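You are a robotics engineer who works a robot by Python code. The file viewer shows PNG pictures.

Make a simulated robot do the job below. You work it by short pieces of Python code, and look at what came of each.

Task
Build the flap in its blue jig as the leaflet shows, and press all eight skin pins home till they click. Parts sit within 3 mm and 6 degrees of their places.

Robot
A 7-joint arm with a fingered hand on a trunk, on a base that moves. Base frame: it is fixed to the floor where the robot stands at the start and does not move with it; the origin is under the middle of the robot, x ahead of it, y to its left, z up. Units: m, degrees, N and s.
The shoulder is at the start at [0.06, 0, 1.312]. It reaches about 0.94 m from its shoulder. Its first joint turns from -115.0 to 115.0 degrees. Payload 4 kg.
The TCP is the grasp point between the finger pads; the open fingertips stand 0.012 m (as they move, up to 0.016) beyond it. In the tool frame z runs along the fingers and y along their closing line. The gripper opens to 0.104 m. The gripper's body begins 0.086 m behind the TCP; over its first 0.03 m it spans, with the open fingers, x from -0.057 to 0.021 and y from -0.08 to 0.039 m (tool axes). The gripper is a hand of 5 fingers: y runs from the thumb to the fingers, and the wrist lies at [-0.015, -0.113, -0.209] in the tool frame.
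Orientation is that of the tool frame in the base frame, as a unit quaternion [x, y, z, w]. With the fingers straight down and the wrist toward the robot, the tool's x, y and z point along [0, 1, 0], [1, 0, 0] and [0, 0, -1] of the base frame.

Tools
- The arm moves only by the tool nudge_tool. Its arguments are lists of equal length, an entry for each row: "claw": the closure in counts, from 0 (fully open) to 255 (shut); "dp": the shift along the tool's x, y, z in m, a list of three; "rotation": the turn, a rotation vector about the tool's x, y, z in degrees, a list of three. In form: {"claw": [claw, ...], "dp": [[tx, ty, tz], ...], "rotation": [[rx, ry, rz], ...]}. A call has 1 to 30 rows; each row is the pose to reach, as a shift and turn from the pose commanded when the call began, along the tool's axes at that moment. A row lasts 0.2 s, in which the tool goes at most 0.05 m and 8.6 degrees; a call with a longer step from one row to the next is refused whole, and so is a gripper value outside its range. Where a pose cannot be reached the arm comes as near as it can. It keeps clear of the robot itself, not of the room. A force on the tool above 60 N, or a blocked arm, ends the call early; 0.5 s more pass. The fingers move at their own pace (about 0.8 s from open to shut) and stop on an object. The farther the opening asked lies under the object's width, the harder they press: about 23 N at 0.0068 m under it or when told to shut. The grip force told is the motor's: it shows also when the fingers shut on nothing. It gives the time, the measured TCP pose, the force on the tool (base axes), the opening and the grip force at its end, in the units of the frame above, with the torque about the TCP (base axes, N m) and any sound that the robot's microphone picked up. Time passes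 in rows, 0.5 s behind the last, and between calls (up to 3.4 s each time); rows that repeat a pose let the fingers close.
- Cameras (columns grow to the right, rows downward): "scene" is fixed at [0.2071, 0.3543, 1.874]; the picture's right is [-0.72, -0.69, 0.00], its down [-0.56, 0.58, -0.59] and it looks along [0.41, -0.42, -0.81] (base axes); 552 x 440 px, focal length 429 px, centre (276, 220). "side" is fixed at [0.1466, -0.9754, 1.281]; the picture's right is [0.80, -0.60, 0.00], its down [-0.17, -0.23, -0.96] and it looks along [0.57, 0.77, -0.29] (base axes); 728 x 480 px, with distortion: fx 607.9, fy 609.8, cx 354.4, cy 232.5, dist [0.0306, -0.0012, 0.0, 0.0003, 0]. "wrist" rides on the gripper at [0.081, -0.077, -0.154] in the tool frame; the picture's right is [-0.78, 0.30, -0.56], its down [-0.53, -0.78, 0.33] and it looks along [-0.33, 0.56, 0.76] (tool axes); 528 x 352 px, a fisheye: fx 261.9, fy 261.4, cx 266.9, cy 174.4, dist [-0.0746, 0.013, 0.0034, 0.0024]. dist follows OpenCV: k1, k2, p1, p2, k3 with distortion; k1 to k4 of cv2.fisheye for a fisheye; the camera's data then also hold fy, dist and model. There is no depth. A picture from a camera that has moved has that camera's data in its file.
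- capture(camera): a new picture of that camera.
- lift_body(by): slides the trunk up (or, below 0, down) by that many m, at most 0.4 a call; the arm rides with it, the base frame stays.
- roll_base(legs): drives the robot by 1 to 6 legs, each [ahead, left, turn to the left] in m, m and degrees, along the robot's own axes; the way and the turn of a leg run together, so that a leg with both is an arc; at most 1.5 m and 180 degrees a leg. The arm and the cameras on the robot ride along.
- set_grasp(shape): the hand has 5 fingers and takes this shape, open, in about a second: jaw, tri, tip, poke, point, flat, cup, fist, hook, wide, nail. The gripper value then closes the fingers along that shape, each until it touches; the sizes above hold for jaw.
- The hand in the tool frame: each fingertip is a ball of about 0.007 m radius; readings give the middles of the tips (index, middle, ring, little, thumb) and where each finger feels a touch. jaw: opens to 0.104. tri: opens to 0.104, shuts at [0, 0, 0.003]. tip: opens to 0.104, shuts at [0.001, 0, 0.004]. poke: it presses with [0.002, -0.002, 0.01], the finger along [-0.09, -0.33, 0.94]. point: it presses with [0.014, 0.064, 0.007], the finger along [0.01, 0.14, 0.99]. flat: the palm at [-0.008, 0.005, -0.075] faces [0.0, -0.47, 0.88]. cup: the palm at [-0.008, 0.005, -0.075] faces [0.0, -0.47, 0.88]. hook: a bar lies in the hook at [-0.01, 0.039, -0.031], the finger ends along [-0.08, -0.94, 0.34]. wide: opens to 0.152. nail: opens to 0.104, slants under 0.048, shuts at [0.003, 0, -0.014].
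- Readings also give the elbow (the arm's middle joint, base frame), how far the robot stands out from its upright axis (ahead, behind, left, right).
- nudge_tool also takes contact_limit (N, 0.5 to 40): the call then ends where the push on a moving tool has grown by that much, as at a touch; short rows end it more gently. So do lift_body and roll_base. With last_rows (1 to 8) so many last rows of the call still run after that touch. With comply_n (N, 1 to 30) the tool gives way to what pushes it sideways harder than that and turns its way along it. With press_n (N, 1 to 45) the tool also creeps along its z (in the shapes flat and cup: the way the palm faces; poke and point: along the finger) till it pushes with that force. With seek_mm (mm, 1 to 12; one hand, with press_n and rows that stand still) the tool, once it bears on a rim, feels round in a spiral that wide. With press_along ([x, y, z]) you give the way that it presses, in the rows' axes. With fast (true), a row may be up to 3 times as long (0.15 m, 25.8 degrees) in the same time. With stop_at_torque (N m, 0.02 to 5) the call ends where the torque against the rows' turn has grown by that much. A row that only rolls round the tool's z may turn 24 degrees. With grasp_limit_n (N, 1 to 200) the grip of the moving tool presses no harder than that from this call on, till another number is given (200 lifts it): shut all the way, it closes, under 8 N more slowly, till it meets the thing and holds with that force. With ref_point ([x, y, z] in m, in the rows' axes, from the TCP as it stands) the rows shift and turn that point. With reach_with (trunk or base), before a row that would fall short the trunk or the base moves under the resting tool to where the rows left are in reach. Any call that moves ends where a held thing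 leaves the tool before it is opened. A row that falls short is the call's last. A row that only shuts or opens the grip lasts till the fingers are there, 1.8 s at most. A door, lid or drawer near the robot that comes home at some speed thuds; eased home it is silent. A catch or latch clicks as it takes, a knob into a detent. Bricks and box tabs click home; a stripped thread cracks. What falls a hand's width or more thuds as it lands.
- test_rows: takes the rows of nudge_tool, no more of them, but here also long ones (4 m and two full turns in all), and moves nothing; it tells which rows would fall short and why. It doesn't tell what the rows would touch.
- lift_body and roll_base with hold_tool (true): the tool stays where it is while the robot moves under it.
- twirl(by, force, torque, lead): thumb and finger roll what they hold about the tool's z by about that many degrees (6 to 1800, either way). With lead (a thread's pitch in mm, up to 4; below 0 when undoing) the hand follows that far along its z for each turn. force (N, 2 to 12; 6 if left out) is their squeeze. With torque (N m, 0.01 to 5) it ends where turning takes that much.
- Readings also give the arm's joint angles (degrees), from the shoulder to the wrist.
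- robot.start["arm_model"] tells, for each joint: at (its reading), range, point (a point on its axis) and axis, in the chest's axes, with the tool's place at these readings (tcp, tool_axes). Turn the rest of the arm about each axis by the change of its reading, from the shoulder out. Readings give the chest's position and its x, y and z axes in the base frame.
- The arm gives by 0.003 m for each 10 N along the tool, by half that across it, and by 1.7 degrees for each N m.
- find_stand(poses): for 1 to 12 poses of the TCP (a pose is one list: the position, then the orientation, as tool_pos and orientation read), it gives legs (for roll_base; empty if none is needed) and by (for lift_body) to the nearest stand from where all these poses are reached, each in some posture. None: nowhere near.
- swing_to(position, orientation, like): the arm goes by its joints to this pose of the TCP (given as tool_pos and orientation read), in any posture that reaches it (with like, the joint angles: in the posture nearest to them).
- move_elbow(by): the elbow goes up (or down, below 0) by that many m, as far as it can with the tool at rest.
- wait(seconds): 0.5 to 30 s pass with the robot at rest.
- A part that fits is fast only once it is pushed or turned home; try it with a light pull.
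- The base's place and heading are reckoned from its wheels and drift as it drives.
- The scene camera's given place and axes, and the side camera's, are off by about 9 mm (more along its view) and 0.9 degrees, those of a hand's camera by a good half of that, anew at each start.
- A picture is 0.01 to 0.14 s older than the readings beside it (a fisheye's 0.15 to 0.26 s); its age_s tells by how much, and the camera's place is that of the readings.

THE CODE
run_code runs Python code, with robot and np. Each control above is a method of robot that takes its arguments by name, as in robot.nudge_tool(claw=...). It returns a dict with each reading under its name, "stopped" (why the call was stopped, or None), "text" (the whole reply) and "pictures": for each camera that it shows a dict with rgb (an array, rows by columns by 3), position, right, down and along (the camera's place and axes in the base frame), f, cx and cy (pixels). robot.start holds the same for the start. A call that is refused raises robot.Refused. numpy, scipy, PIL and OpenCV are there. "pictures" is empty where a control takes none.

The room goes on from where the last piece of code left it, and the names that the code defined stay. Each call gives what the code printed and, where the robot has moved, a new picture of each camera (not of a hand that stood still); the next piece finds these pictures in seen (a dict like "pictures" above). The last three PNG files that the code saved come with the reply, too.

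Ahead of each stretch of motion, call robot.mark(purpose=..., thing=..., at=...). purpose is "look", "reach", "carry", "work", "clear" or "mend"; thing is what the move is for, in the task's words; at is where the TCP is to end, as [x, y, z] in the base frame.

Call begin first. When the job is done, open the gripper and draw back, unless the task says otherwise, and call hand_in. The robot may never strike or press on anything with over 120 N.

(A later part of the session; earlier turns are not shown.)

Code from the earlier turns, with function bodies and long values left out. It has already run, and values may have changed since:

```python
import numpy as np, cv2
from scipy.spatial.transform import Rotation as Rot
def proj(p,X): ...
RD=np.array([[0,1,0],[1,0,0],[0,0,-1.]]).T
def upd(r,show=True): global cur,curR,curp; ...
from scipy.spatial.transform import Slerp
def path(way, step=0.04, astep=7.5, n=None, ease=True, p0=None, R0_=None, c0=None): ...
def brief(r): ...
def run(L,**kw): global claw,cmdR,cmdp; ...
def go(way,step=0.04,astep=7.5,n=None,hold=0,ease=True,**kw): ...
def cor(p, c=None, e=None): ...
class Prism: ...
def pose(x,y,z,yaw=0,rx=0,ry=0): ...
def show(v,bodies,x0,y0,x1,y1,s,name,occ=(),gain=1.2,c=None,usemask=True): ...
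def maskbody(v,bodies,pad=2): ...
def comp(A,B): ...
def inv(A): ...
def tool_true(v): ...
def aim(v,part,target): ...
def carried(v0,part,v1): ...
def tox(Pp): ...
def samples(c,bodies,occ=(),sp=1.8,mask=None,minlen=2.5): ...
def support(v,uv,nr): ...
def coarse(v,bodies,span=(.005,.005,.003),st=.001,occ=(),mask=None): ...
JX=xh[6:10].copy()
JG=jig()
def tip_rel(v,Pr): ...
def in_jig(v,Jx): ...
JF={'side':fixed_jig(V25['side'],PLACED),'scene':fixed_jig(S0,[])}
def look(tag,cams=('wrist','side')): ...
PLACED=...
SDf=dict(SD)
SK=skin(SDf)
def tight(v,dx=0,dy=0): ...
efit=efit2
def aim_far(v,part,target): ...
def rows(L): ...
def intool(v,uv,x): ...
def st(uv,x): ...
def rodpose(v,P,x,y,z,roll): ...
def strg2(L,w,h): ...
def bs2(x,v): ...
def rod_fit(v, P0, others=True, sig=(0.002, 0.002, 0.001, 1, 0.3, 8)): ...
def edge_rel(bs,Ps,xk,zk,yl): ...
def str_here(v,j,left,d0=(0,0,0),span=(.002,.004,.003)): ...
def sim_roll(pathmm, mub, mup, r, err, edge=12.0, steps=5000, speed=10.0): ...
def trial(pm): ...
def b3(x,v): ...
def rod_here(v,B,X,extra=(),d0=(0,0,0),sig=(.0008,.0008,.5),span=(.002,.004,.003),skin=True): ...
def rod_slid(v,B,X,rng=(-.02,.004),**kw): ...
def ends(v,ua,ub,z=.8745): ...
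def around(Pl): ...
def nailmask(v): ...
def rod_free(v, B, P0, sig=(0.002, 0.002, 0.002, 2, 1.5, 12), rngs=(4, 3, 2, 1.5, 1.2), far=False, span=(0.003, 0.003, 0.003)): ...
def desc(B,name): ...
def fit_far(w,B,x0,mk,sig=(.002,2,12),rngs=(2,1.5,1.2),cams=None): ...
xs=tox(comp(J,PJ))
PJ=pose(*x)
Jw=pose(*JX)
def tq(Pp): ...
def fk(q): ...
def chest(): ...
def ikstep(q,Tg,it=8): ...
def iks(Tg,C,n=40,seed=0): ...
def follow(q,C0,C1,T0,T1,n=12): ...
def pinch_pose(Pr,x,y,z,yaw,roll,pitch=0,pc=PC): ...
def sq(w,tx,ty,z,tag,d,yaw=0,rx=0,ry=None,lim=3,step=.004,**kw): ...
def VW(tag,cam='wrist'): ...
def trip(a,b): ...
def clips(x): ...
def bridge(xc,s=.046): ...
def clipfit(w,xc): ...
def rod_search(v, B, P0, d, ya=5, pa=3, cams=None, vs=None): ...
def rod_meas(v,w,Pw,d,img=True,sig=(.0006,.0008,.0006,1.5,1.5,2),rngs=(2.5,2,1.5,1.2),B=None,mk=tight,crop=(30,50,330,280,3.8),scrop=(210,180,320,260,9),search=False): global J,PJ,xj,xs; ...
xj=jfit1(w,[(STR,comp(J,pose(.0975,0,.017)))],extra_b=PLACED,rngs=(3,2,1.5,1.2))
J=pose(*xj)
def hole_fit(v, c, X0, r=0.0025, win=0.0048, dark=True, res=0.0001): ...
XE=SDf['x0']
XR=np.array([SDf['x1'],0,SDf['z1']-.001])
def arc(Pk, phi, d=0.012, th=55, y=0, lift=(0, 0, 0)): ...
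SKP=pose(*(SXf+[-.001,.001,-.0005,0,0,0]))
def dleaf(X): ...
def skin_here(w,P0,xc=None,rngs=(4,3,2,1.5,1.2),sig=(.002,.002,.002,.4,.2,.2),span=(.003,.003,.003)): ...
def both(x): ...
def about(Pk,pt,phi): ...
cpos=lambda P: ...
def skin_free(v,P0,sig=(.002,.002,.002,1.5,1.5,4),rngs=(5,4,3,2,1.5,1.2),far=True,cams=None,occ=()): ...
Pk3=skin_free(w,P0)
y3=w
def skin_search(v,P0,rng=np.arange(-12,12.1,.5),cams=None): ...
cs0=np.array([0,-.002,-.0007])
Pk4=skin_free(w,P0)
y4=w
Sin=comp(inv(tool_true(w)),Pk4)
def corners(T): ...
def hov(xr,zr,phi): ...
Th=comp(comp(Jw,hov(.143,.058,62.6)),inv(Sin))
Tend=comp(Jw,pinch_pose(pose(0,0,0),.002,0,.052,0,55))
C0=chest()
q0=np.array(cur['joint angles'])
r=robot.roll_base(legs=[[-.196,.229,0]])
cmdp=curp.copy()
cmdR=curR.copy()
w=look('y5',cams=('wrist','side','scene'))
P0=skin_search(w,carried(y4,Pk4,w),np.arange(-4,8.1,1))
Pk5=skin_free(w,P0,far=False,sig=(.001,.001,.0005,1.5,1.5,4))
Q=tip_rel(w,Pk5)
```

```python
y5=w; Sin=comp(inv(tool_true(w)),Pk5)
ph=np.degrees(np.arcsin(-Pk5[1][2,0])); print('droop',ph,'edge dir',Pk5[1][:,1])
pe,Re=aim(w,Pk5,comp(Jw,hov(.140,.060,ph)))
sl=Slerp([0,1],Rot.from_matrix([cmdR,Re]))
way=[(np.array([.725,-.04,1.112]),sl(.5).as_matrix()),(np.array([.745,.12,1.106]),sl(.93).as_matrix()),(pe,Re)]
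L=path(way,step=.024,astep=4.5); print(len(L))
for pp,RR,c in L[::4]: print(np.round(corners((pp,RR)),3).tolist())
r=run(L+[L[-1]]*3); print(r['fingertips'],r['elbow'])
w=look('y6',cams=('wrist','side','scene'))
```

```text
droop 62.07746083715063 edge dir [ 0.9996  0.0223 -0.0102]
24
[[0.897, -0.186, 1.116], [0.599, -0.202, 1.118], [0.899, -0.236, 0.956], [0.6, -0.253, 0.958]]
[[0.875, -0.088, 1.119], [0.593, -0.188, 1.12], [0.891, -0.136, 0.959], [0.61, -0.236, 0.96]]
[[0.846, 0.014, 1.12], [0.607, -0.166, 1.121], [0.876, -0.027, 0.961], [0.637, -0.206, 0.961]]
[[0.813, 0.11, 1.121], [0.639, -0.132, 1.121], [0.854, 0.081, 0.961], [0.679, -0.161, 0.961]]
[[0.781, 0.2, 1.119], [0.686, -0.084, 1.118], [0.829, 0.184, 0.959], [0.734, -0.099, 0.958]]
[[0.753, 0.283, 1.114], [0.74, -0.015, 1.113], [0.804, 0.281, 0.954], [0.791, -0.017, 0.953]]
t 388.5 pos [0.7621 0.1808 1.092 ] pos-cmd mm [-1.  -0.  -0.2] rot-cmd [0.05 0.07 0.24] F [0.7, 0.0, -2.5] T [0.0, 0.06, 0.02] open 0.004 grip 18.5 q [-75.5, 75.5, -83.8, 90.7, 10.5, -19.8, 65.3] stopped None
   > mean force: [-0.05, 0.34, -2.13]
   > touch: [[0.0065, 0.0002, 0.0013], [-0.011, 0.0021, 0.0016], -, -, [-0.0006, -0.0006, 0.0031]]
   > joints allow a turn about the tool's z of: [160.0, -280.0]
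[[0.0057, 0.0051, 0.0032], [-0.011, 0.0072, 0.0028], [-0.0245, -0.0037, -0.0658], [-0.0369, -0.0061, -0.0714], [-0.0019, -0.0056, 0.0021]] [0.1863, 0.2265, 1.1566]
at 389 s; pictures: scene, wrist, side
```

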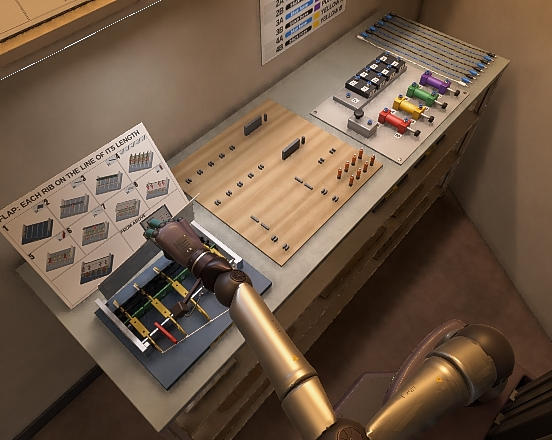

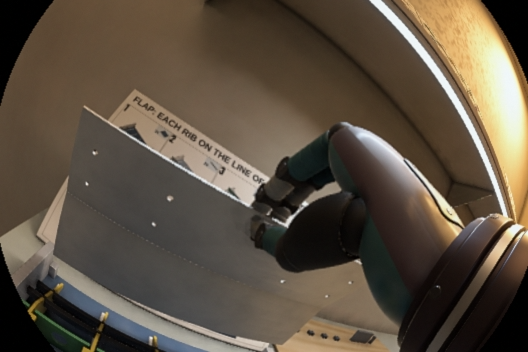

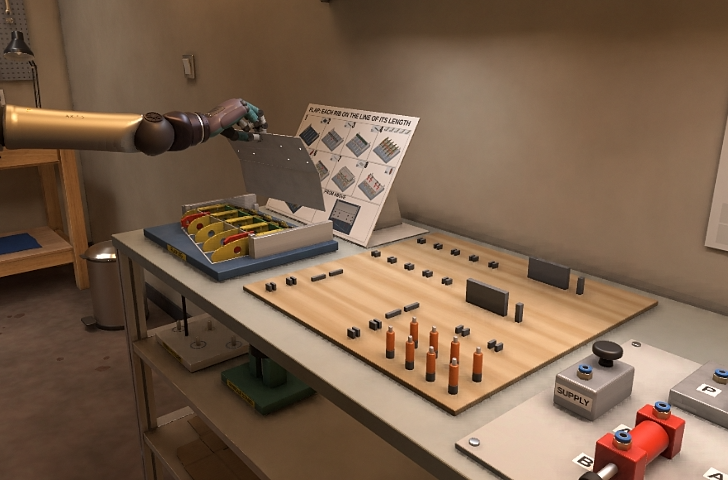

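```python
for b in SK: print(b.prof,b.lo,b.hi,b.holes)
tk=.0015; SK0=SK
SK=[Prism(SK0[0].prof,(0,1),-tk,0,holes=SK0[0].holes) if True else None,Prism([(SDf['xk'],0),(SDf['x1'],SDf['z1']),(SDf['x1']-.0005,SDf['z1']-.0014),(SDf['xk'],-tk)],(0,2),-.1493,.1493)]
XR=np.array([SDf['x1']-.0005,0,SDf['z1']-.0014])
def skin_meas(v,w,Pw,Jg=None,search=np.arange(-4,4.1,1),sig=(.0015,.0015,.001,2,2,3),rngs=(4,3,2,1.5,1.2),crop=(0,70,400,352,2.9),scrop=(200,110,360,260,6.5),mk=tight):
    global xs,xj,J,PJ
    v['mask']=mk(v); P0=carried(w,Pw,v)
    P0=skin_search(dict(v,far=[]),P0,search) if len(search) else P0
    P0=skin_free(v,P0,far=False,sig=sig,rngs=rngs); occ=[(JG,pose(0,0,0))]+PLACED
    j0=np.r_[JX,0,0] if Jg is None else np.array(Jg); Ji=pose(*j0)
    jb=lambda x:[(B,comp(pose(*x),q)) for B,q in occ]
    m=v['mask']; v['mask']=np.maximum(m,maskbody(v,[(SK,P0)])); j0[:3]+=coarse(v,jb(j0),span=(.005,.005,.003))
    j0=efit([v],lambda x,u:jb(x),j0,[.003]*3+[.2,.1,.1],rngs=(3,2,1.5,1.2),names='jx jy jz jyaw jrx jry'); v['mask']=m
    C=comp(comp(inv(pose(*j0)),P0),pose(*cs0)); f=lambda x:comp(comp(C,pose(*x[:6])),pose(*-cs0))
    vs=[v]+v['far']; fc=[in_jig(u,JF[u['cam']]) for u in vs[1:]]
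    cam=lambda x,u: in_jig(v,j0+x[6:]) if u is v else fc[[i for i,a in enumerate(vs[1:]) if a is u][0]]
    x=efit(vs,lambda x,u:[(SK,f(x))]+(occ if u is v else []),np.zeros(12),[.002]*3+[1]*3+[.0015]*3+[.2,.1,.1],cam=cam,occ=lambda x:occ,rngs=(3,2,1.5,1.2),names='x y z yaw rx ry jx jy jz jyaw jrx jry')
    xj=j0+x[6:]; J=pose(*xj); PJ=f(x); xs=comp(J,PJ); v['jig']=xj; v['skin']=xs
    Cn=PJ[0]+np.array([[XE,.1493,-tk],[XE,-.1493,-tk],[XR[0],.1493,XR[2]],[XR[0],-.1493,XR[2]]])@PJ[1].T
    print('droop',round(np.degrees(np.arcsin(-PJ[1][2,0])),2),'front corners',np.round(Cn[:2]*1e3,1).tolist(),'rear corners',np.round(Cn[2:]*1e3,1).tolist()); Q=tip_rel(v,xs)
    show(v,[(SK,PJ)]+occ,*crop,'a.png',c=cam(x,v),gain=1.5); show(vs[1],[(SK,PJ)],*scrop,'b.png',c=fc[0],occ=occ,gain=1.3)
    return Cn
Cn=skin_meas(w,y5,Pk5)
```

```text
[[-0.0096 -0.1493]
 [ 0.0793 -0.1493]
 [ 0.0793  0.1493]
 [-0.0096  0.1493]] -0.001 0 [array([[ 0.0205, -0.13  ],
       [ 0.0203, -0.129 ],
       [ 0.0198, -0.1282],
       [ 0.019 , -0.1277],
       [ 0.018 , -0.1275],
       [ 0.017 , -0.1277],
       [ 0.0162, -0.1282],
       [ 0.0157, -0.129 ],
       [ 0.0155, -0.13  ],
       [ 0.0157, -0.131 ],
       [ 0.0162, -0.1318],
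       [ 0.017 , -0.1323],
       [ 0.018 , -0.1325],
       [ 0.019 , -0.1323],
       [ 0.0198, -0.1318],
       [ 0.0203, -0.131 ]]), array([[ 0.0205, -0.065 ],
       [ 0.0203, -0.064 ],
       [ 0.0198, -0.0632],
       [ 0.019 , -0.0627],
       [ 0.018 , -0.0625],
       [ 0.017 , -0.0627],
       [ 0.0162, -0.0632],
       [ 0.0157, -0.064 ],
       [ 0.0155, -0.065 ],
       [ 0.0157, -0.066 ],
       [ 0.0162, -0.0668],
       [ 0.017 , -0.0673],
       [ 0.018 , -0.0675],
       [ 0.019 , -0.0673],
       [ 0.0198, -0.0668],
       [ 0.0203, -0.066 ]]), array([[0.0205, 0.065 ],
       [0.0203, 0.066 ],
       [0.0198, 0.0668],
       [0.019 , 0.0673],
       [0.018 , 0.0675],
       [0.017 , 0.0673],
       [0.0162, 0.0668],
       [0.0157, 0.066 ],
       [0.0155, 0.065 ],
       [0.0157, 0.064 ],
       [0.0162, 0.0632],
       [0.017 , 0.0627],
       [0.018 , 0.0625],
       [0.019 , 0.0627],
       [0.0198, 0.0632],
       [0.0203, 0.064 ]]), array([[0.0205, 0.13  ],
       [0.0203, 0.131 ],
       [0.0198, 0.1318],
       [0.019 , 0.1323],
       [0.018 , 0.1325],
       [0.017 , 0.1323],
       [0.0162, 0.1318],
       [0.0157, 0.131 ],
       [0.0155, 0.13  ],
       [0.0157, 0.129 ],
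       [0.0162, 0.1282],
       [0.017 , 0.1277],
       [0.018 , 0.1275],
       [0.019 , 0.1277],
       [0.0198, 0.1282],
       [0.0203, 0.129 ]]), array([[ 0.0545, -0.13  ],
       [ 0.0543, -0.129 ],
       [ 0.0538, -0.1282],
       [ 0.053 , -0.1277],
       [ 0.052 , -0.1275],
       [ 0.051 , -0.1277],
       [ 0.0502, -0.1282],
       [ 0.0497, -0.129 ],
       [ 0.0495, -0.13  ],
       [ 0.0497, -0.131 ],
       [ 0.0502, -0.1318],
       [ 0.051 , -0.1323],
       [ 0.052 , -0.1325],
       [ 0.053 , -0.1323],
       [ 0.0538, -0.1318],
       [ 0.0543, -0.131 ]]), array([[ 0.0545, -0.065 ],
       [ 0.0543, -0.064 ],
       [ 0.0538, -0.0632],
       [ 0.053 , -0.0627],
       [ 0.052 , -0.0625],
       [ 0.051 , -0.0627],
       [ 0.0502, -0.0632],
       [ 0.0497, -0.064 ],
       [ 0.0495, -0.065 ],
       [ 0.0497, -0.066 ],
       [ 0.0502, -0.0668],
       [ 0.051 , -0.0673],
       [ 0.052 , -0.0675],
       [ 0.053 , -0.0673],
       [ 0.0538, -0.0668],
       [ 0.0543, -0.066 ]]), array([[0.0545, 0.065 ],
       [0.0543, 0.066 ],
       [0.0538, 0.0668],
       [0.053 , 0.0673],
       [0.052 , 0.0675],
       [0.051 , 0.0673],
       [0.0502, 0.0668],
       [0.0497, 0.066 ],
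       [0.0495, 0.065 ],
       [0.0497, 0.064 ],
       [0.0502, 0.0632],
       [0.051 , 0.0627],
       [0.052 , 0.0625],
       [0.053 , 0.0627],
       [0.0538, 0.0632],
       [0.0543, 0.064 ]]), array([[0.0545, 0.13  ],
       [0.0543, 0.131 ],
       [0.0538, 0.1318],
       [0.053 , 0.1323],
       [0.052 , 0.1325],
       [0.051 , 0.1323],
       [0.0502, 0.1318],
       [0.0497, 0.131 ],
       [0.0495, 0.13  ],
       [0.0497, 0.129 ],
       [0.0502, 0.1282],
       [0.051 , 0.1277],
       [0.052 , 0.1275],
       [0.053 , 0.1277],
       [0.0538, 0.1282],
       [0.0543, 0.129 ]])]
[[ 0.0793  0.    ]
 [ 0.1554 -0.0288]
 [ 0.1554 -0.0298]
 [ 0.0793 -0.001 ]] -0.1493 0.1493 []
droop change (np.float64(2.3884114783252226), np.float64(2.0))
n, mad: [(334, 0.51)]
x 0.0019(0.0005), y 0.0023(0.0006), z -0.0003(0.0007), yaw -1.4584(0.1781), rx -0.1513(0.1389), ry -0.0869(0.2117)
n, mad: [(753, 0.36)]
jx 0.6683(0.0003), jy 0.1801(0.0002), jz 0.8839(0.0003), jyaw 2.5782(0.0817), jrx 0.0079(0.0731), jry 0.1669(0.0691)
n, mad: [(1254, 0.35), (64, 0.34), (215, 0.48)]
x 0.0019(0.0003), y 0.0055(0.0003), z 0.0035(0.0002), yaw -1.7175(0.0980), rx 0.6357(0.0805), ry 1.0518(0.0928), jx 0.0001(0.0002), jy -0.0001(0.0002), jz -0.0000(0.0003), jyaw 0.0183(0.0713), jrx 0.0185(0.0629), jry 0.0490(0.0605)
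droop 64.68 front corners [[101.3, 154.6, 208.1], [91.9, -143.6, 220.9]] rear corners [[145.1, 146.2, 47.2], [135.7, -152.0, 60.1]]
tips in part frame mm [[-5.0, -3.4, -0.9], [-5.1, -20.1, 1.3], [0.0, -11.0, -10.4]]
at 389 s; pictures: a.png, b.png
```

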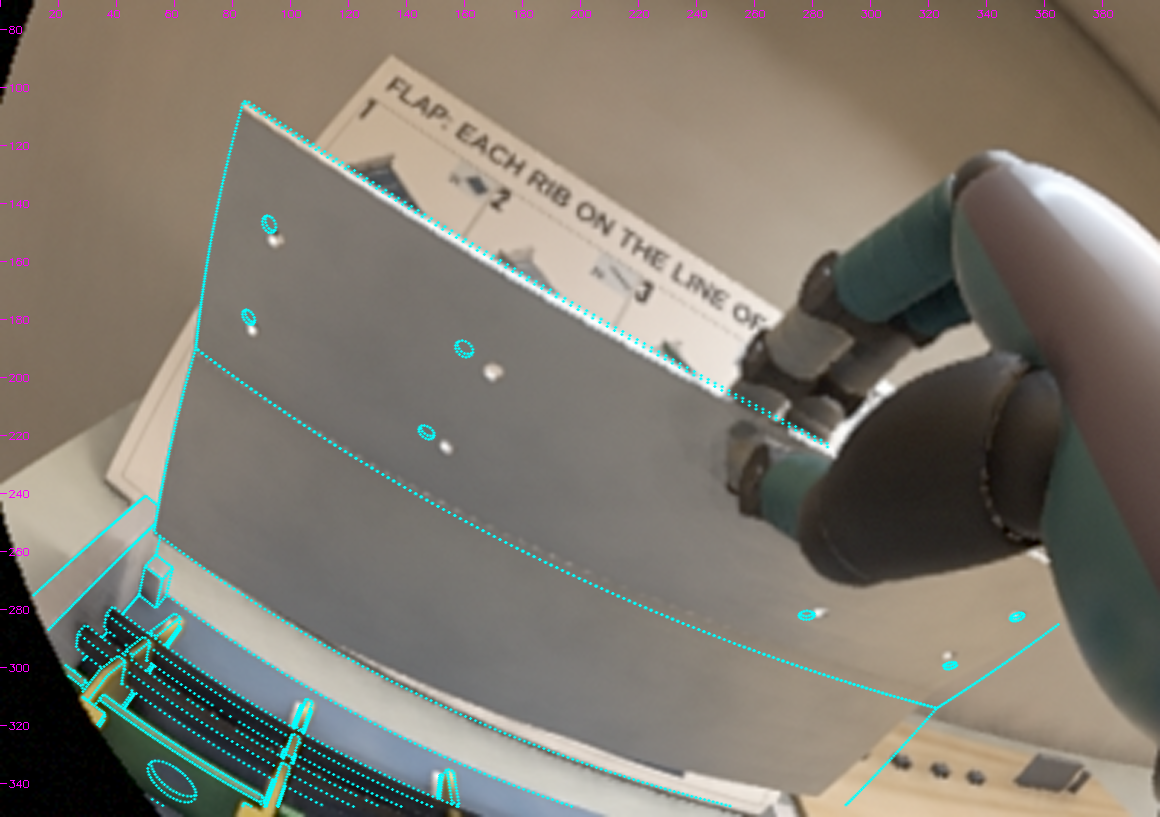

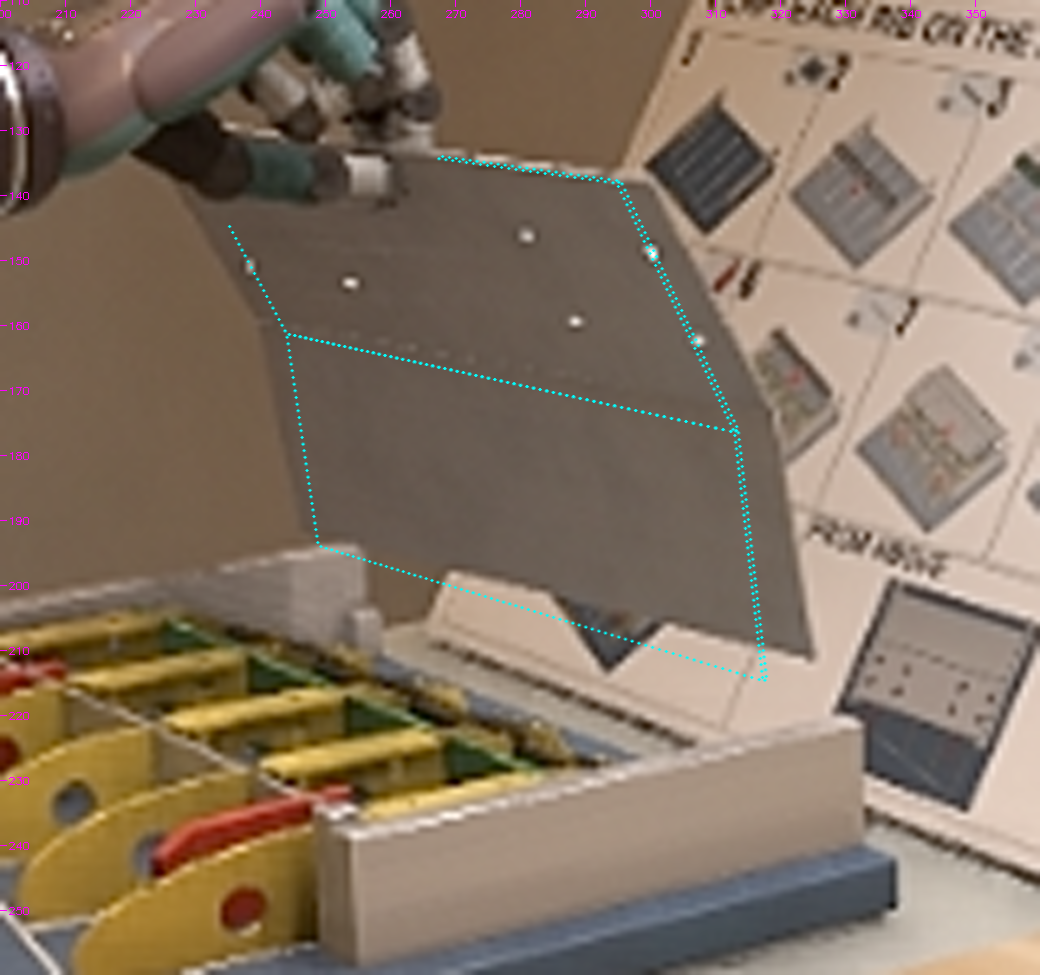

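```python
def skin_search3(v,P0,cams,vs,ra=(6,3,5),st=(1,1,1)):
    C=P0[0]+P0[1]@cs0; S=[samples(c,[(SK,P0)],(),mask=u.get('mask')) for c,u in zip(cams,vs)]
    D=[]
    for s in S:
        k=np.random.default_rng(0).choice(len(s[2]),min(300,len(s[2])),replace=False); D.append((s[2][k]-C,s[4][k]))
    ey=P0[1][:,1]; ex=np.cross(ey,[0,0,1.]); ex/=np.linalg.norm(ex); ez=np.array([0,0,1.])
    def sc(a):
        R=Rot.from_rotvec(np.radians(a[0]*ez+a[1]*ex+a[2]*ey)).as_matrix()
        return sum(support(u,proj(c,C+X@R.T),nr) for u,c,(X,nr) in zip(vs,cams,D) if len(X)),R
    best=max(((sc((a,b,c))[0],a,b,c) for a in np.arange(-ra[0],ra[0]+.01,st[0]) for b in np.arange(-ra[1],ra[1]+.01,st[1]*.5) for c in np.arange(-ra[2],ra[2]+.01,st[2])))
    R=sc(best[1:])[1]; print('search',np.round(best,2)); return (C+R@(P0[0]-C),R@P0[1])
def skin_meas(v,w,Pw,Jg=None,ra=(6,3,4),crop=(0,70,400,352,2.9),scrop=(200,110,360,260,6.5),mk=tight,P0j=None):
    global xs,xj,J,PJ
    v['mask']=mk(v); P0=carried(w,Pw,v); occ=[(JG,pose(0,0,0))]+PLACED
    j0=np.r_[JX,0,0] if Jg is None else np.array(Jg)
    if P0j is not None: P0=comp(pose(*j0),P0j)
    jb=lambda x:[(B,comp(pose(*x),q)) for B,q in occ]
    m=v['mask']; v['mask']=np.maximum(m,cv2.dilate(maskbody(v,[(SK,P0)]),np.ones((7,7),np.uint8))); j0[:3]+=coarse(v,jb(j0),span=(.005,.005,.003))
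    j0=efit([v],lambda x,u:jb(x),j0,[.003]*3+[.15,.05,.05],rngs=(3,2,1.5,1.2),names='jx jy jz jyaw jrx jry'); v['mask']=m
    vs=[v]+v['far']; fc=[in_jig(u,JF[u['cam']]) for u in vs[1:]]
    P0=comp(inv(pose(*j0)),P0) if P0j is None else P0j
    if ra: P0=skin_search3(v,P0,[in_jig(v,j0)]+fc,vs,ra)
    C=comp(P0,pose(*cs0)); f=lambda x:comp(comp(C,pose(*x[:6])),pose(*-cs0))
    cam=lambda x,u: in_jig(v,j0+x[6:]) if u is v else fc[[i for i,a in enumerate(vs[1:]) if a is u][0]]
    x=efit(vs,lambda x,u:[(SK,f(x))]+(occ if u is v else []),np.zeros(12),[.002]*3+[1]*3+[.0015]*3+[.15,.05,.05],cam=cam,occ=lambda x:occ,rngs=(4,3,2,1.5,1.2),names='x y z yaw rx ry jx jy jz jyaw jrx jry')
    xj=j0+x[6:]; J=pose(*xj); PJ=f(x); xs=comp(J,PJ); v['jig']=xj; v['skin']=xs
    Cn=PJ[0]+np.array([[XE,.1493,-tk],[XE,-.1493,-tk],[XR[0],.1493,XR[2]],[XR[0],-.1493,XR[2]]])@PJ[1].T
    print('droop',round(np.degrees(np.arcsin(-PJ[1][2,0])),2),'front corners',np.round(Cn[:2]*1e3,1).tolist(),'rear corners',np.round(Cn[2:]*1e3,1).tolist()); Q=tip_rel(v,xs)
    show(v,[(SK,PJ)]+occ,*crop,'a.png',c=cam(x,v),gain=1.5); show(vs[1],[(SK,PJ)],*scrop,'b.png',c=fc[0],occ=occ,gain=1.3)
    return Cn
Cn=skin_meas(w,y5,Pk5,Jg=np.r_[.669,.180,.883,2.5,0,0])
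```

```text
n, mad: [(636, 0.35)]
jx 0.6683(0.0003), jy 0.1802(0.0002), jz 0.8836(0.0003), jyaw 2.5664(0.0742), jrx 0.0024(0.0454), jry 0.0634(0.0449)
search [12.22  4.   -3.   -1.  ]
n, mad: [(1298, 0.29), (207, 0.29), (174, 0.23)]
x -0.0008(0.0002), y -0.0022(0.0002), z -0.0027(0.0001), yaw 0.6375(0.0668), rx 1.1231(0.0450), ry -0.3728(0.0590), jx 0.0012(0.0002), jy 0.0000(0.0001), jz -0.0011(0.0002), jyaw 0.1939(0.0515), jrx 0.0579(0.0407), jry 0.0439(0.0400)
droop 60.65 front corners [[80.2, 143.7, 211.3], [97.6, -154.2, 220.4]] rear corners [[135.8, 142.1, 53.9], [153.2, -155.9, 63.0]]
tips in part frame mm [[-1.6, 6.4, 5.1], [-2.5, -10.4, 6.0], [2.3, -0.6, -5.3]]
at 389 s; pictures: a.png, b.png
```

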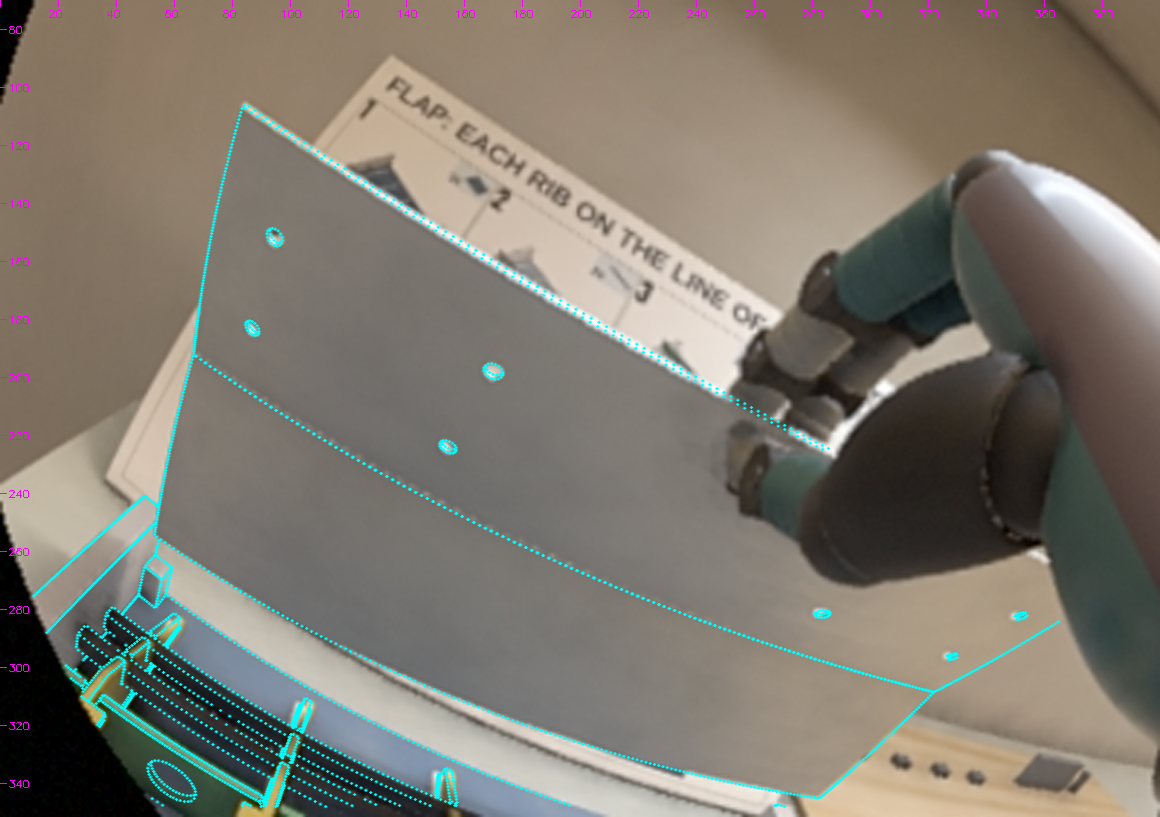

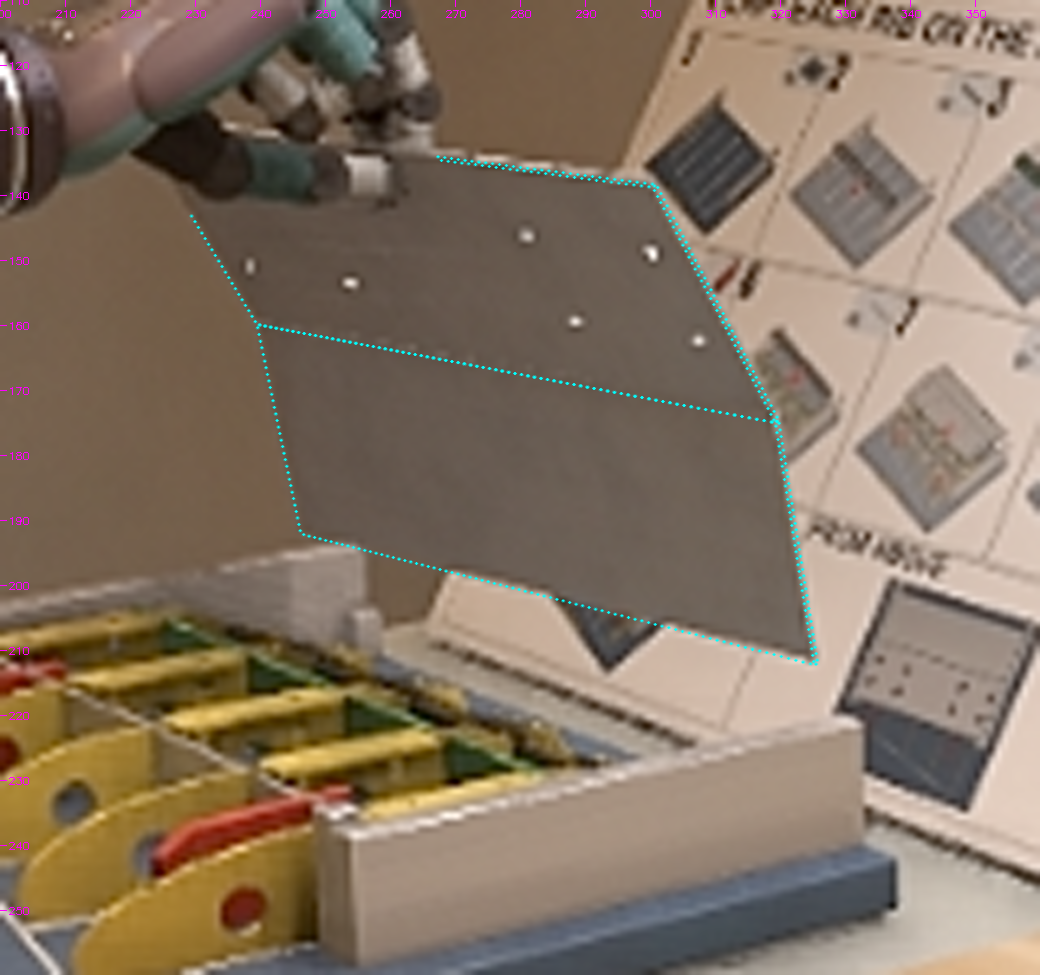

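```python
def droop(P): return np.degrees(np.arcsin(-P[1][2,0]))
def sk_go(w,xr,zr,tag,y=0,phi=None,step=.005,ra=(3,2,3),lim=None,**kw):
    Pw=xs; Tg=hov(xr,zr,droop(PJ) if phi is None else phi); Tg=(Tg[0]+[0,y,0],Tg[1])
    p,R=aim(w,Pw,comp(J,Tg)); go([(p,R)],step=step,astep=1.2,hold=4,**({'contact_limit':lim} if lim else {}))
    v=look(tag,cams=('wrist','side','scene')); Cn=skin_meas(v,w,Pw,Jg=xj,ra=ra,**kw); return v,Cn
w,Cn=sk_go(w,.141,.049,'y7')
```

```text
t 390.6 pos [0.7602 0.1853 1.0823] pos-cmd mm [ 0.8 -0.6 -0.5] rot-cmd [ 0.04  0.02 -0.27] F [0.1, 0.3, -2.4] T [0.03, 0.1, 0.02] open 0.0039 grip 18.0 q [-77.1, 79.6, -86.0, 89.5, 16.0, -13.5, 66.2] stopped None
   > mean force: [-0.08, 0.11, -2.05]
   > touch: [[0.0049, 0.001, 0.0008], [-0.0093, 0.0029, 0.0006], -, -, [-0.0014, -0.0016, 0.0045]]
   > joints allow a turn about the tool's z of: [150.0, -280.0]
n, mad: [(670, 0.31)]
jx 0.6702(0.0003), jy 0.1824(0.0001), jz 0.8822(0.0003), jyaw 2.8628(0.0633), jrx 0.0913(0.0439), jry 0.1215(0.0441)
search [15.42  2.   -1.    0.  ]
n, mad: [(1292, 0.27), (201, 0.38), (176, 0.3)]
x -0.0015(0.0002), y -0.0014(0.0002), z -0.0002(0.0001), yaw 0.8022(0.0705), rx -0.1530(0.0474), ry 0.3498(0.0603), jx 0.0008(0.0002), jy 0.0007(0.0001), jz -0.0013(0.0002), jyaw -0.0609(0.0487), jrx 0.0318(0.0415), jry -0.0599(0.0394)
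droop 61.03 front corners [[79.4, 146.8, 206.8], [90.3, -151.6, 208.1]] rear corners [[133.9, 148.0, 49.0], [144.8, -150.4, 50.3]]
tips in part frame mm [[-1.3, 7.2, 5.6], [-2.3, -7.6, 6.5], [2.5, 0.5, -5.1]]
at 391 s; pictures: scene, wrist, side, a.png, b.png
```

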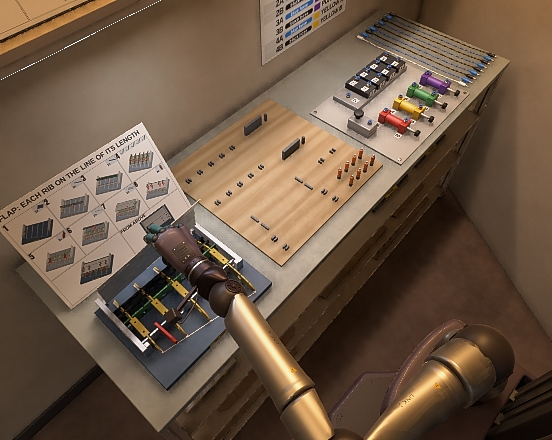

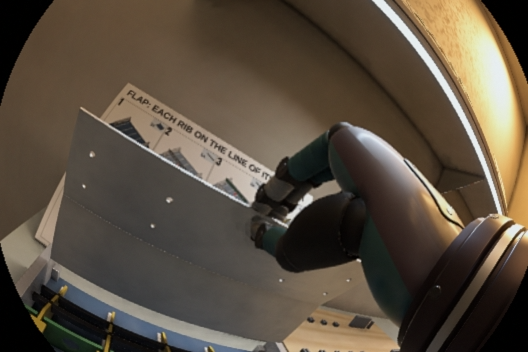

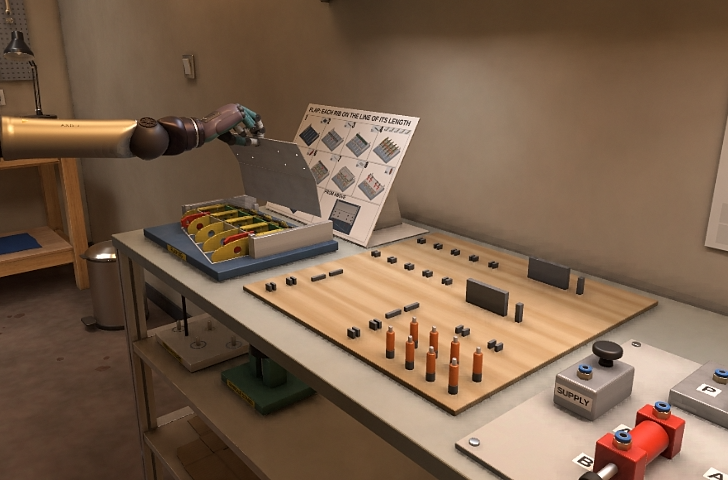

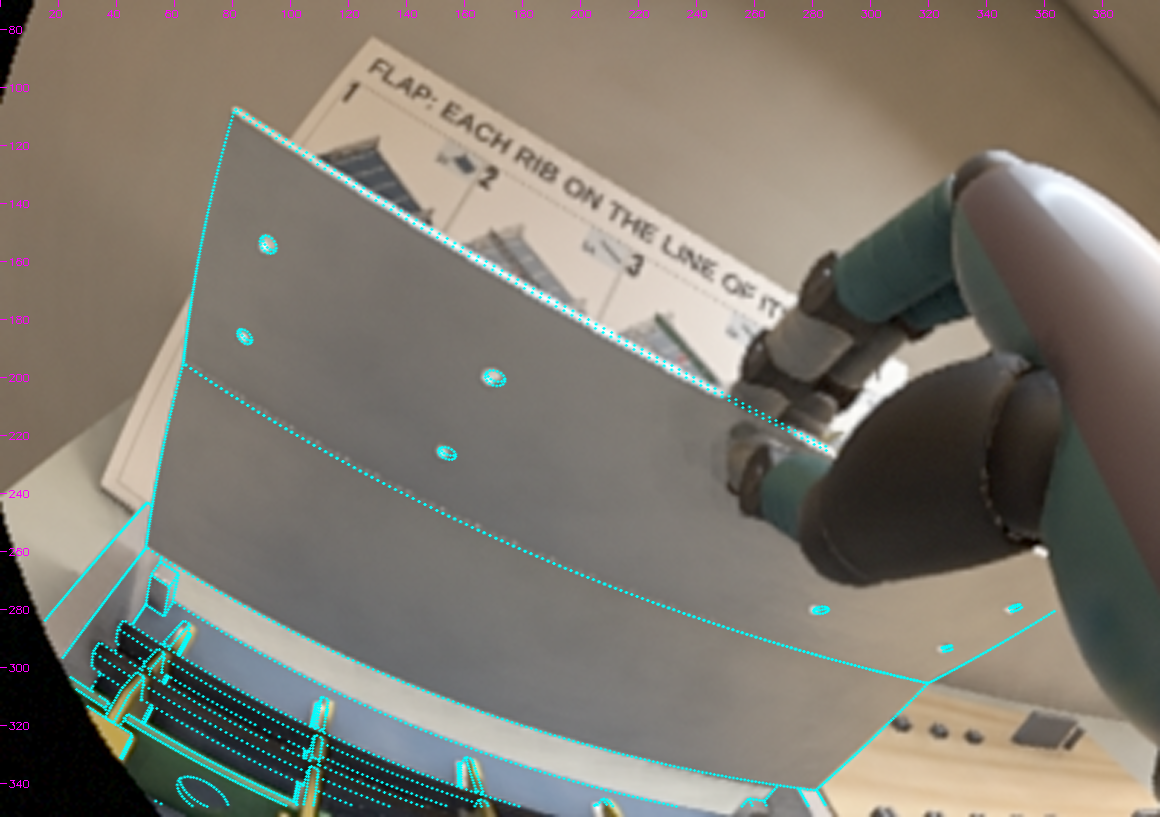

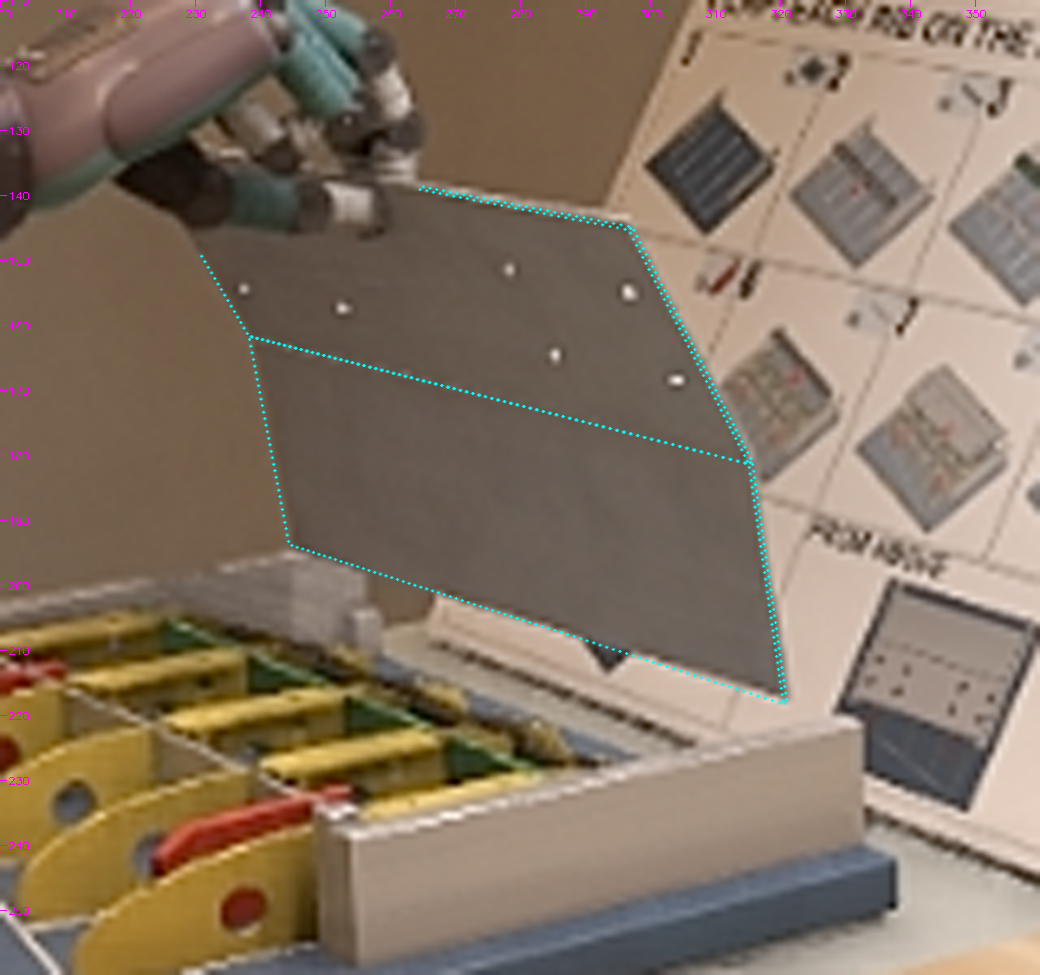

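```python
Pw=xs; p,R=aim(w,Pw,comp(J,hov(.141,.046,droop(PJ))))
L=path([(p,R)],step=.002,astep=.7); L+=[L[-1]]*2; L+=path([(p-[0,0,.012],R)],p0=p,R0_=R,n=6,ease=False); L+=[L[-1]]*3
run(L,contact_limit=3)
v=look('y8',cams=('wrist','side','scene')); Cn=skin_meas(v,w,Pw,Jg=xj,ra=(3,3,3)); w=v
```

```text
t 394.0 pos [0.7622 0.1887 1.0665] pos-cmd mm [ 1.2  0.4 -0.7] rot-cmd [0.15 0.17 0.27] F [0.2, 0.4, -1.5] T [-0.01, 0.07, 0.01] open 0.0032 grip 18.3 q [-77.3, 83.7, -87.4, 88.2, 19.5, -10.5, 67.1] stopped None
   > mean force: [-0.14, 0.4, -2.33]
   > touch: [[0.0075, 0.0013, 0.0012], [-0.0077, 0.003, 0.0014], -, -, [-0.0003, -0.0015, 0.0037]]
   > joints allow a turn about the tool's z of: [150.0, -280.0]
n, mad: [(809, 0.29)]
jx 0.6697(0.0002), jy 0.1803(0.0001), jz 0.8812(0.0002), jyaw 2.9424(0.0494), jrx 0.1727(0.0402), jry 0.0580(0.0431)
search [14.69  2.   -1.    0.  ]
n, mad: [(1454, 0.27), (198, 0.21), (166, 0.24)]
x 0.0009(0.0002), y 0.0013(0.0002), z 0.0001(0.0001), yaw 0.1207(0.0684), rx -0.0656(0.0427), ry -0.3782(0.0567), jx -0.0002(0.0001), jy -0.0001(0.0001), jz 0.0003(0.0002), jyaw 0.0178(0.0399), jrx 0.0467(0.0368), jry 0.0122(0.0381)
droop 60.71 front corners [[81.2, 151.1, 188.7], [93.2, -147.2, 194.2]] rear corners [[136.6, 150.4, 31.2], [148.6, -147.9, 36.7]]
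tips in part frame mm [[-2.2, 7.1, 6.2], [-3.3, -8.0, 5.8], [1.5, -0.5, -5.6]]
at 394 s; pictures: scene, wrist, side, a.png, b.png
```

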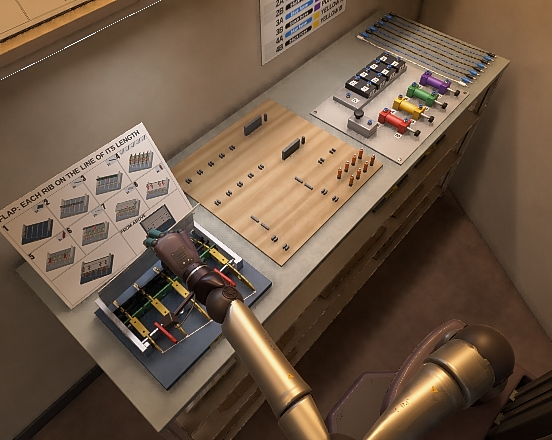

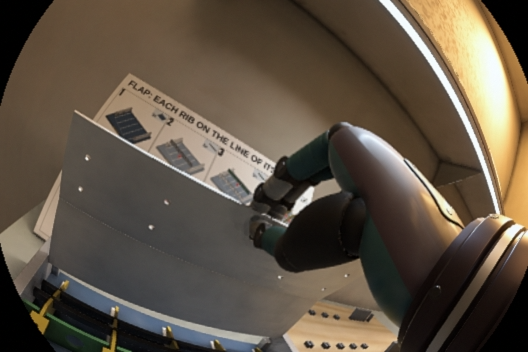

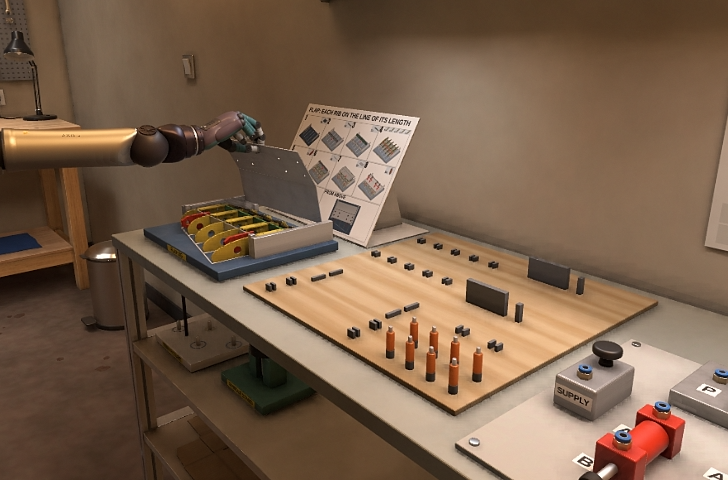

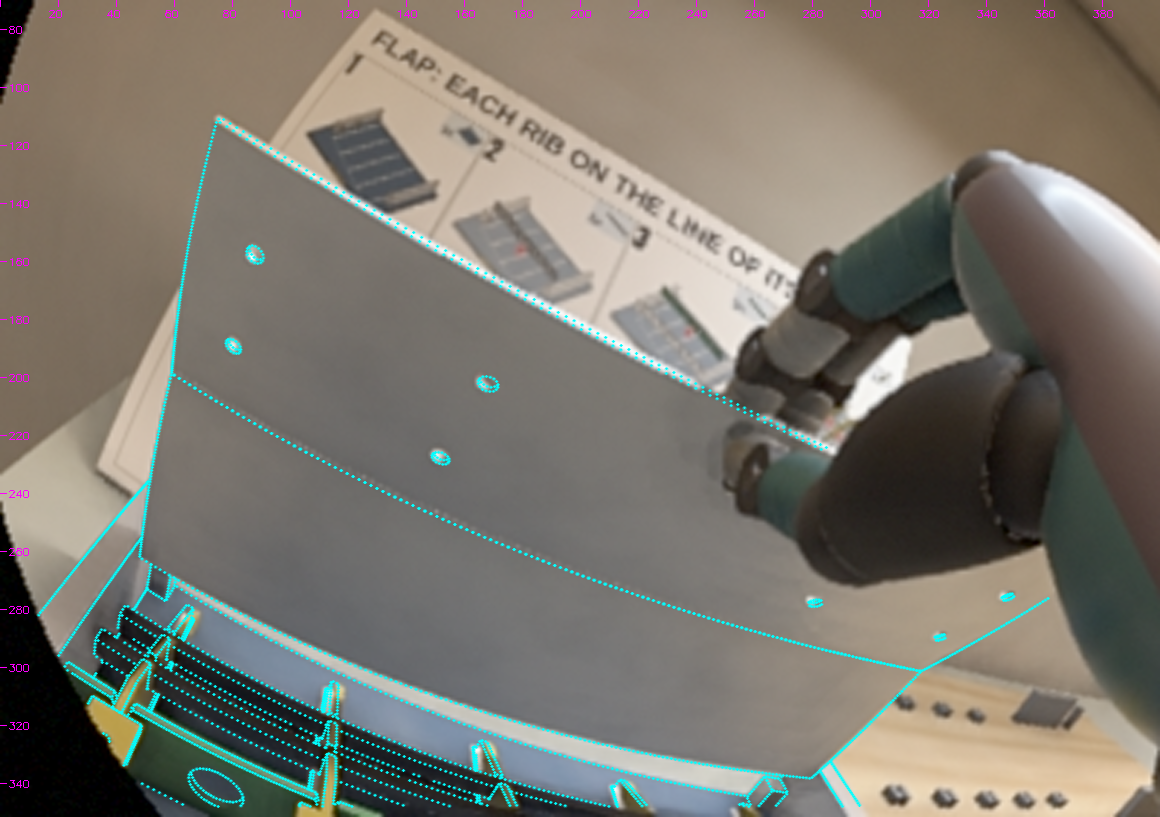

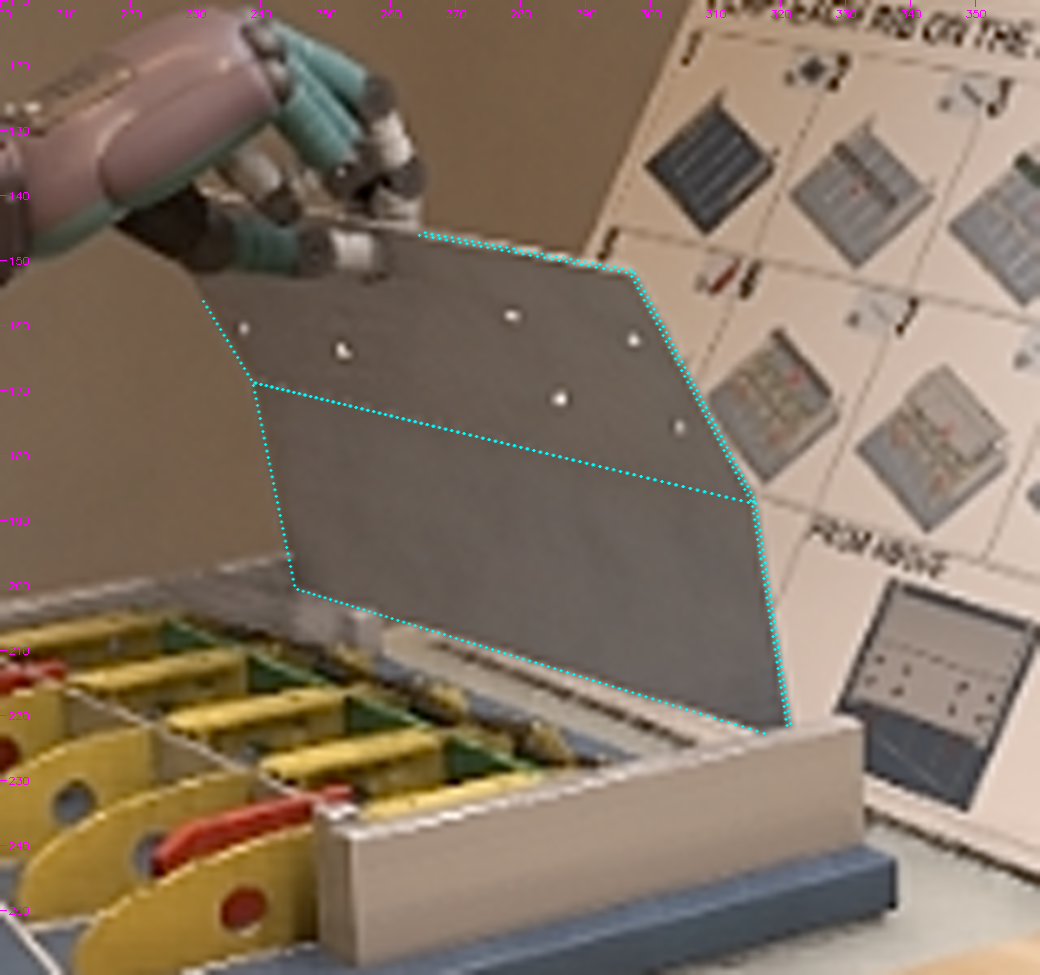

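```python
def tailz(x): return .0181-(x-.1251)*(.0181-.0064)/(.1552-.1251)
def page(w,Pw,xr,phi,y=0,dz=0):
    # hand pose that keeps the pinch on the skin turned to phi; the hand keeps its tilt
    T=tool_true(w); c=(T[0]+T[1]@[0,0,.002]-Pw[0])@Pw[1]; Tg=comp(J,hov(xr,tailz(min(xr,.1552))+dz,phi)); return cmdp+(Tg[0]+Tg[1]@(c+[0,y,0]))-(T[0]+T[1]@[0,0,.002])
Pw=xs; _,R=aim(w,Pw,comp(J,hov(.142,.012,droop(PJ))))
way=[(page(w,Pw,.142,60.7,dz=.008),R),(page(w,Pw,.1425,60,dz=0),R),(page(w,Pw,.144,52),R),(page(w,Pw,.146,42),R)]; print([np.round(a[0],4) for a in way])
r=go(way,step=.005,astep=1,hold=3,contact_limit=6); print(r['fingertips'])
v=look('y9',cams=('wrist','side','scene')); Cn=skin_meas(v,w,Pw,Jg=xj,ra=(3,3,3),P0j=hov(.146,tailz(.146),42),scrop=(180,130,360,270,6)); w=v
```

```text
[array([0.7605, 0.1863, 1.0528]), array([0.7592, 0.1862, 1.044 ]), array([0.7403, 0.1853, 1.0348]), array([0.7189, 0.1842, 1.0194])]
t 398.2 pos [0.7186 0.1852 1.0188] pos-cmd mm [-0.3  1.  -0.6] rot-cmd [-0.1  -0.08 -0.03] F [0.5, 0.1, -1.8] T [0.0, -0.01, 0.02] open 0.0034 grip 18.3 q [-84.4, 93.0, -88.8, 95.3, 26.9, -7.7, 70.2] stopped None
   > mean force: [0.27, 0.04, -1.5]
   > touch: [[0.0067, -0.0006, 0.0013], [-0.011, 0.0025, 0.0013], -, -, [0.0009, -0.0009, 0.003]]
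   > joints allow a turn about the tool's z of: [150.0, -250.0]
[[0.0074, 0.0041, 0.0019], [-0.0091, 0.0062, 0.0028], [-0.0245, -0.0037, -0.0658], [-0.0369, -0.0061, -0.0714], [0.0011, -0.0053, 0.0021]]
n, mad: [(1384, 0.36)]
jx 0.6697(0.0001), jy 0.1816(0.0000), jz 0.8811(0.0001), jyaw 2.9021(0.0378), jrx 0.1088(0.0258), jry 0.0561(0.0398)
search [14.31  0.    0.    0.  ]
n, mad: [(2165, 0.34), (157, 0.32), (263, 0.24)]
x -0.0001(0.0002), y 0.0005(0.0002), z 0.0004(0.0001), yaw -0.2775(0.0744), rx 0.0488(0.0362), ry 0.2305(0.0522), jx -0.0001(0.0001), jy 0.0001(0.0000), jz 0.0000(0.0001), jyaw -0.0883(0.0321), jrx -0.0359(0.0236), jry 0.0059(0.0348)
droop 42.23 front corners [[43.8, 149.8, 141.4], [42.6, -148.8, 142.2]] rear corners [[146.3, 149.1, 9.6], [145.1, -149.5, 10.4]]
tips in part frame mm [[-1.6, 6.4, 4.5], [-1.6, -10.3, 4.7], [-0.4, 1.2, -5.5]]
at 398 s; pictures: scene, wrist, side, a.png, b.png
```

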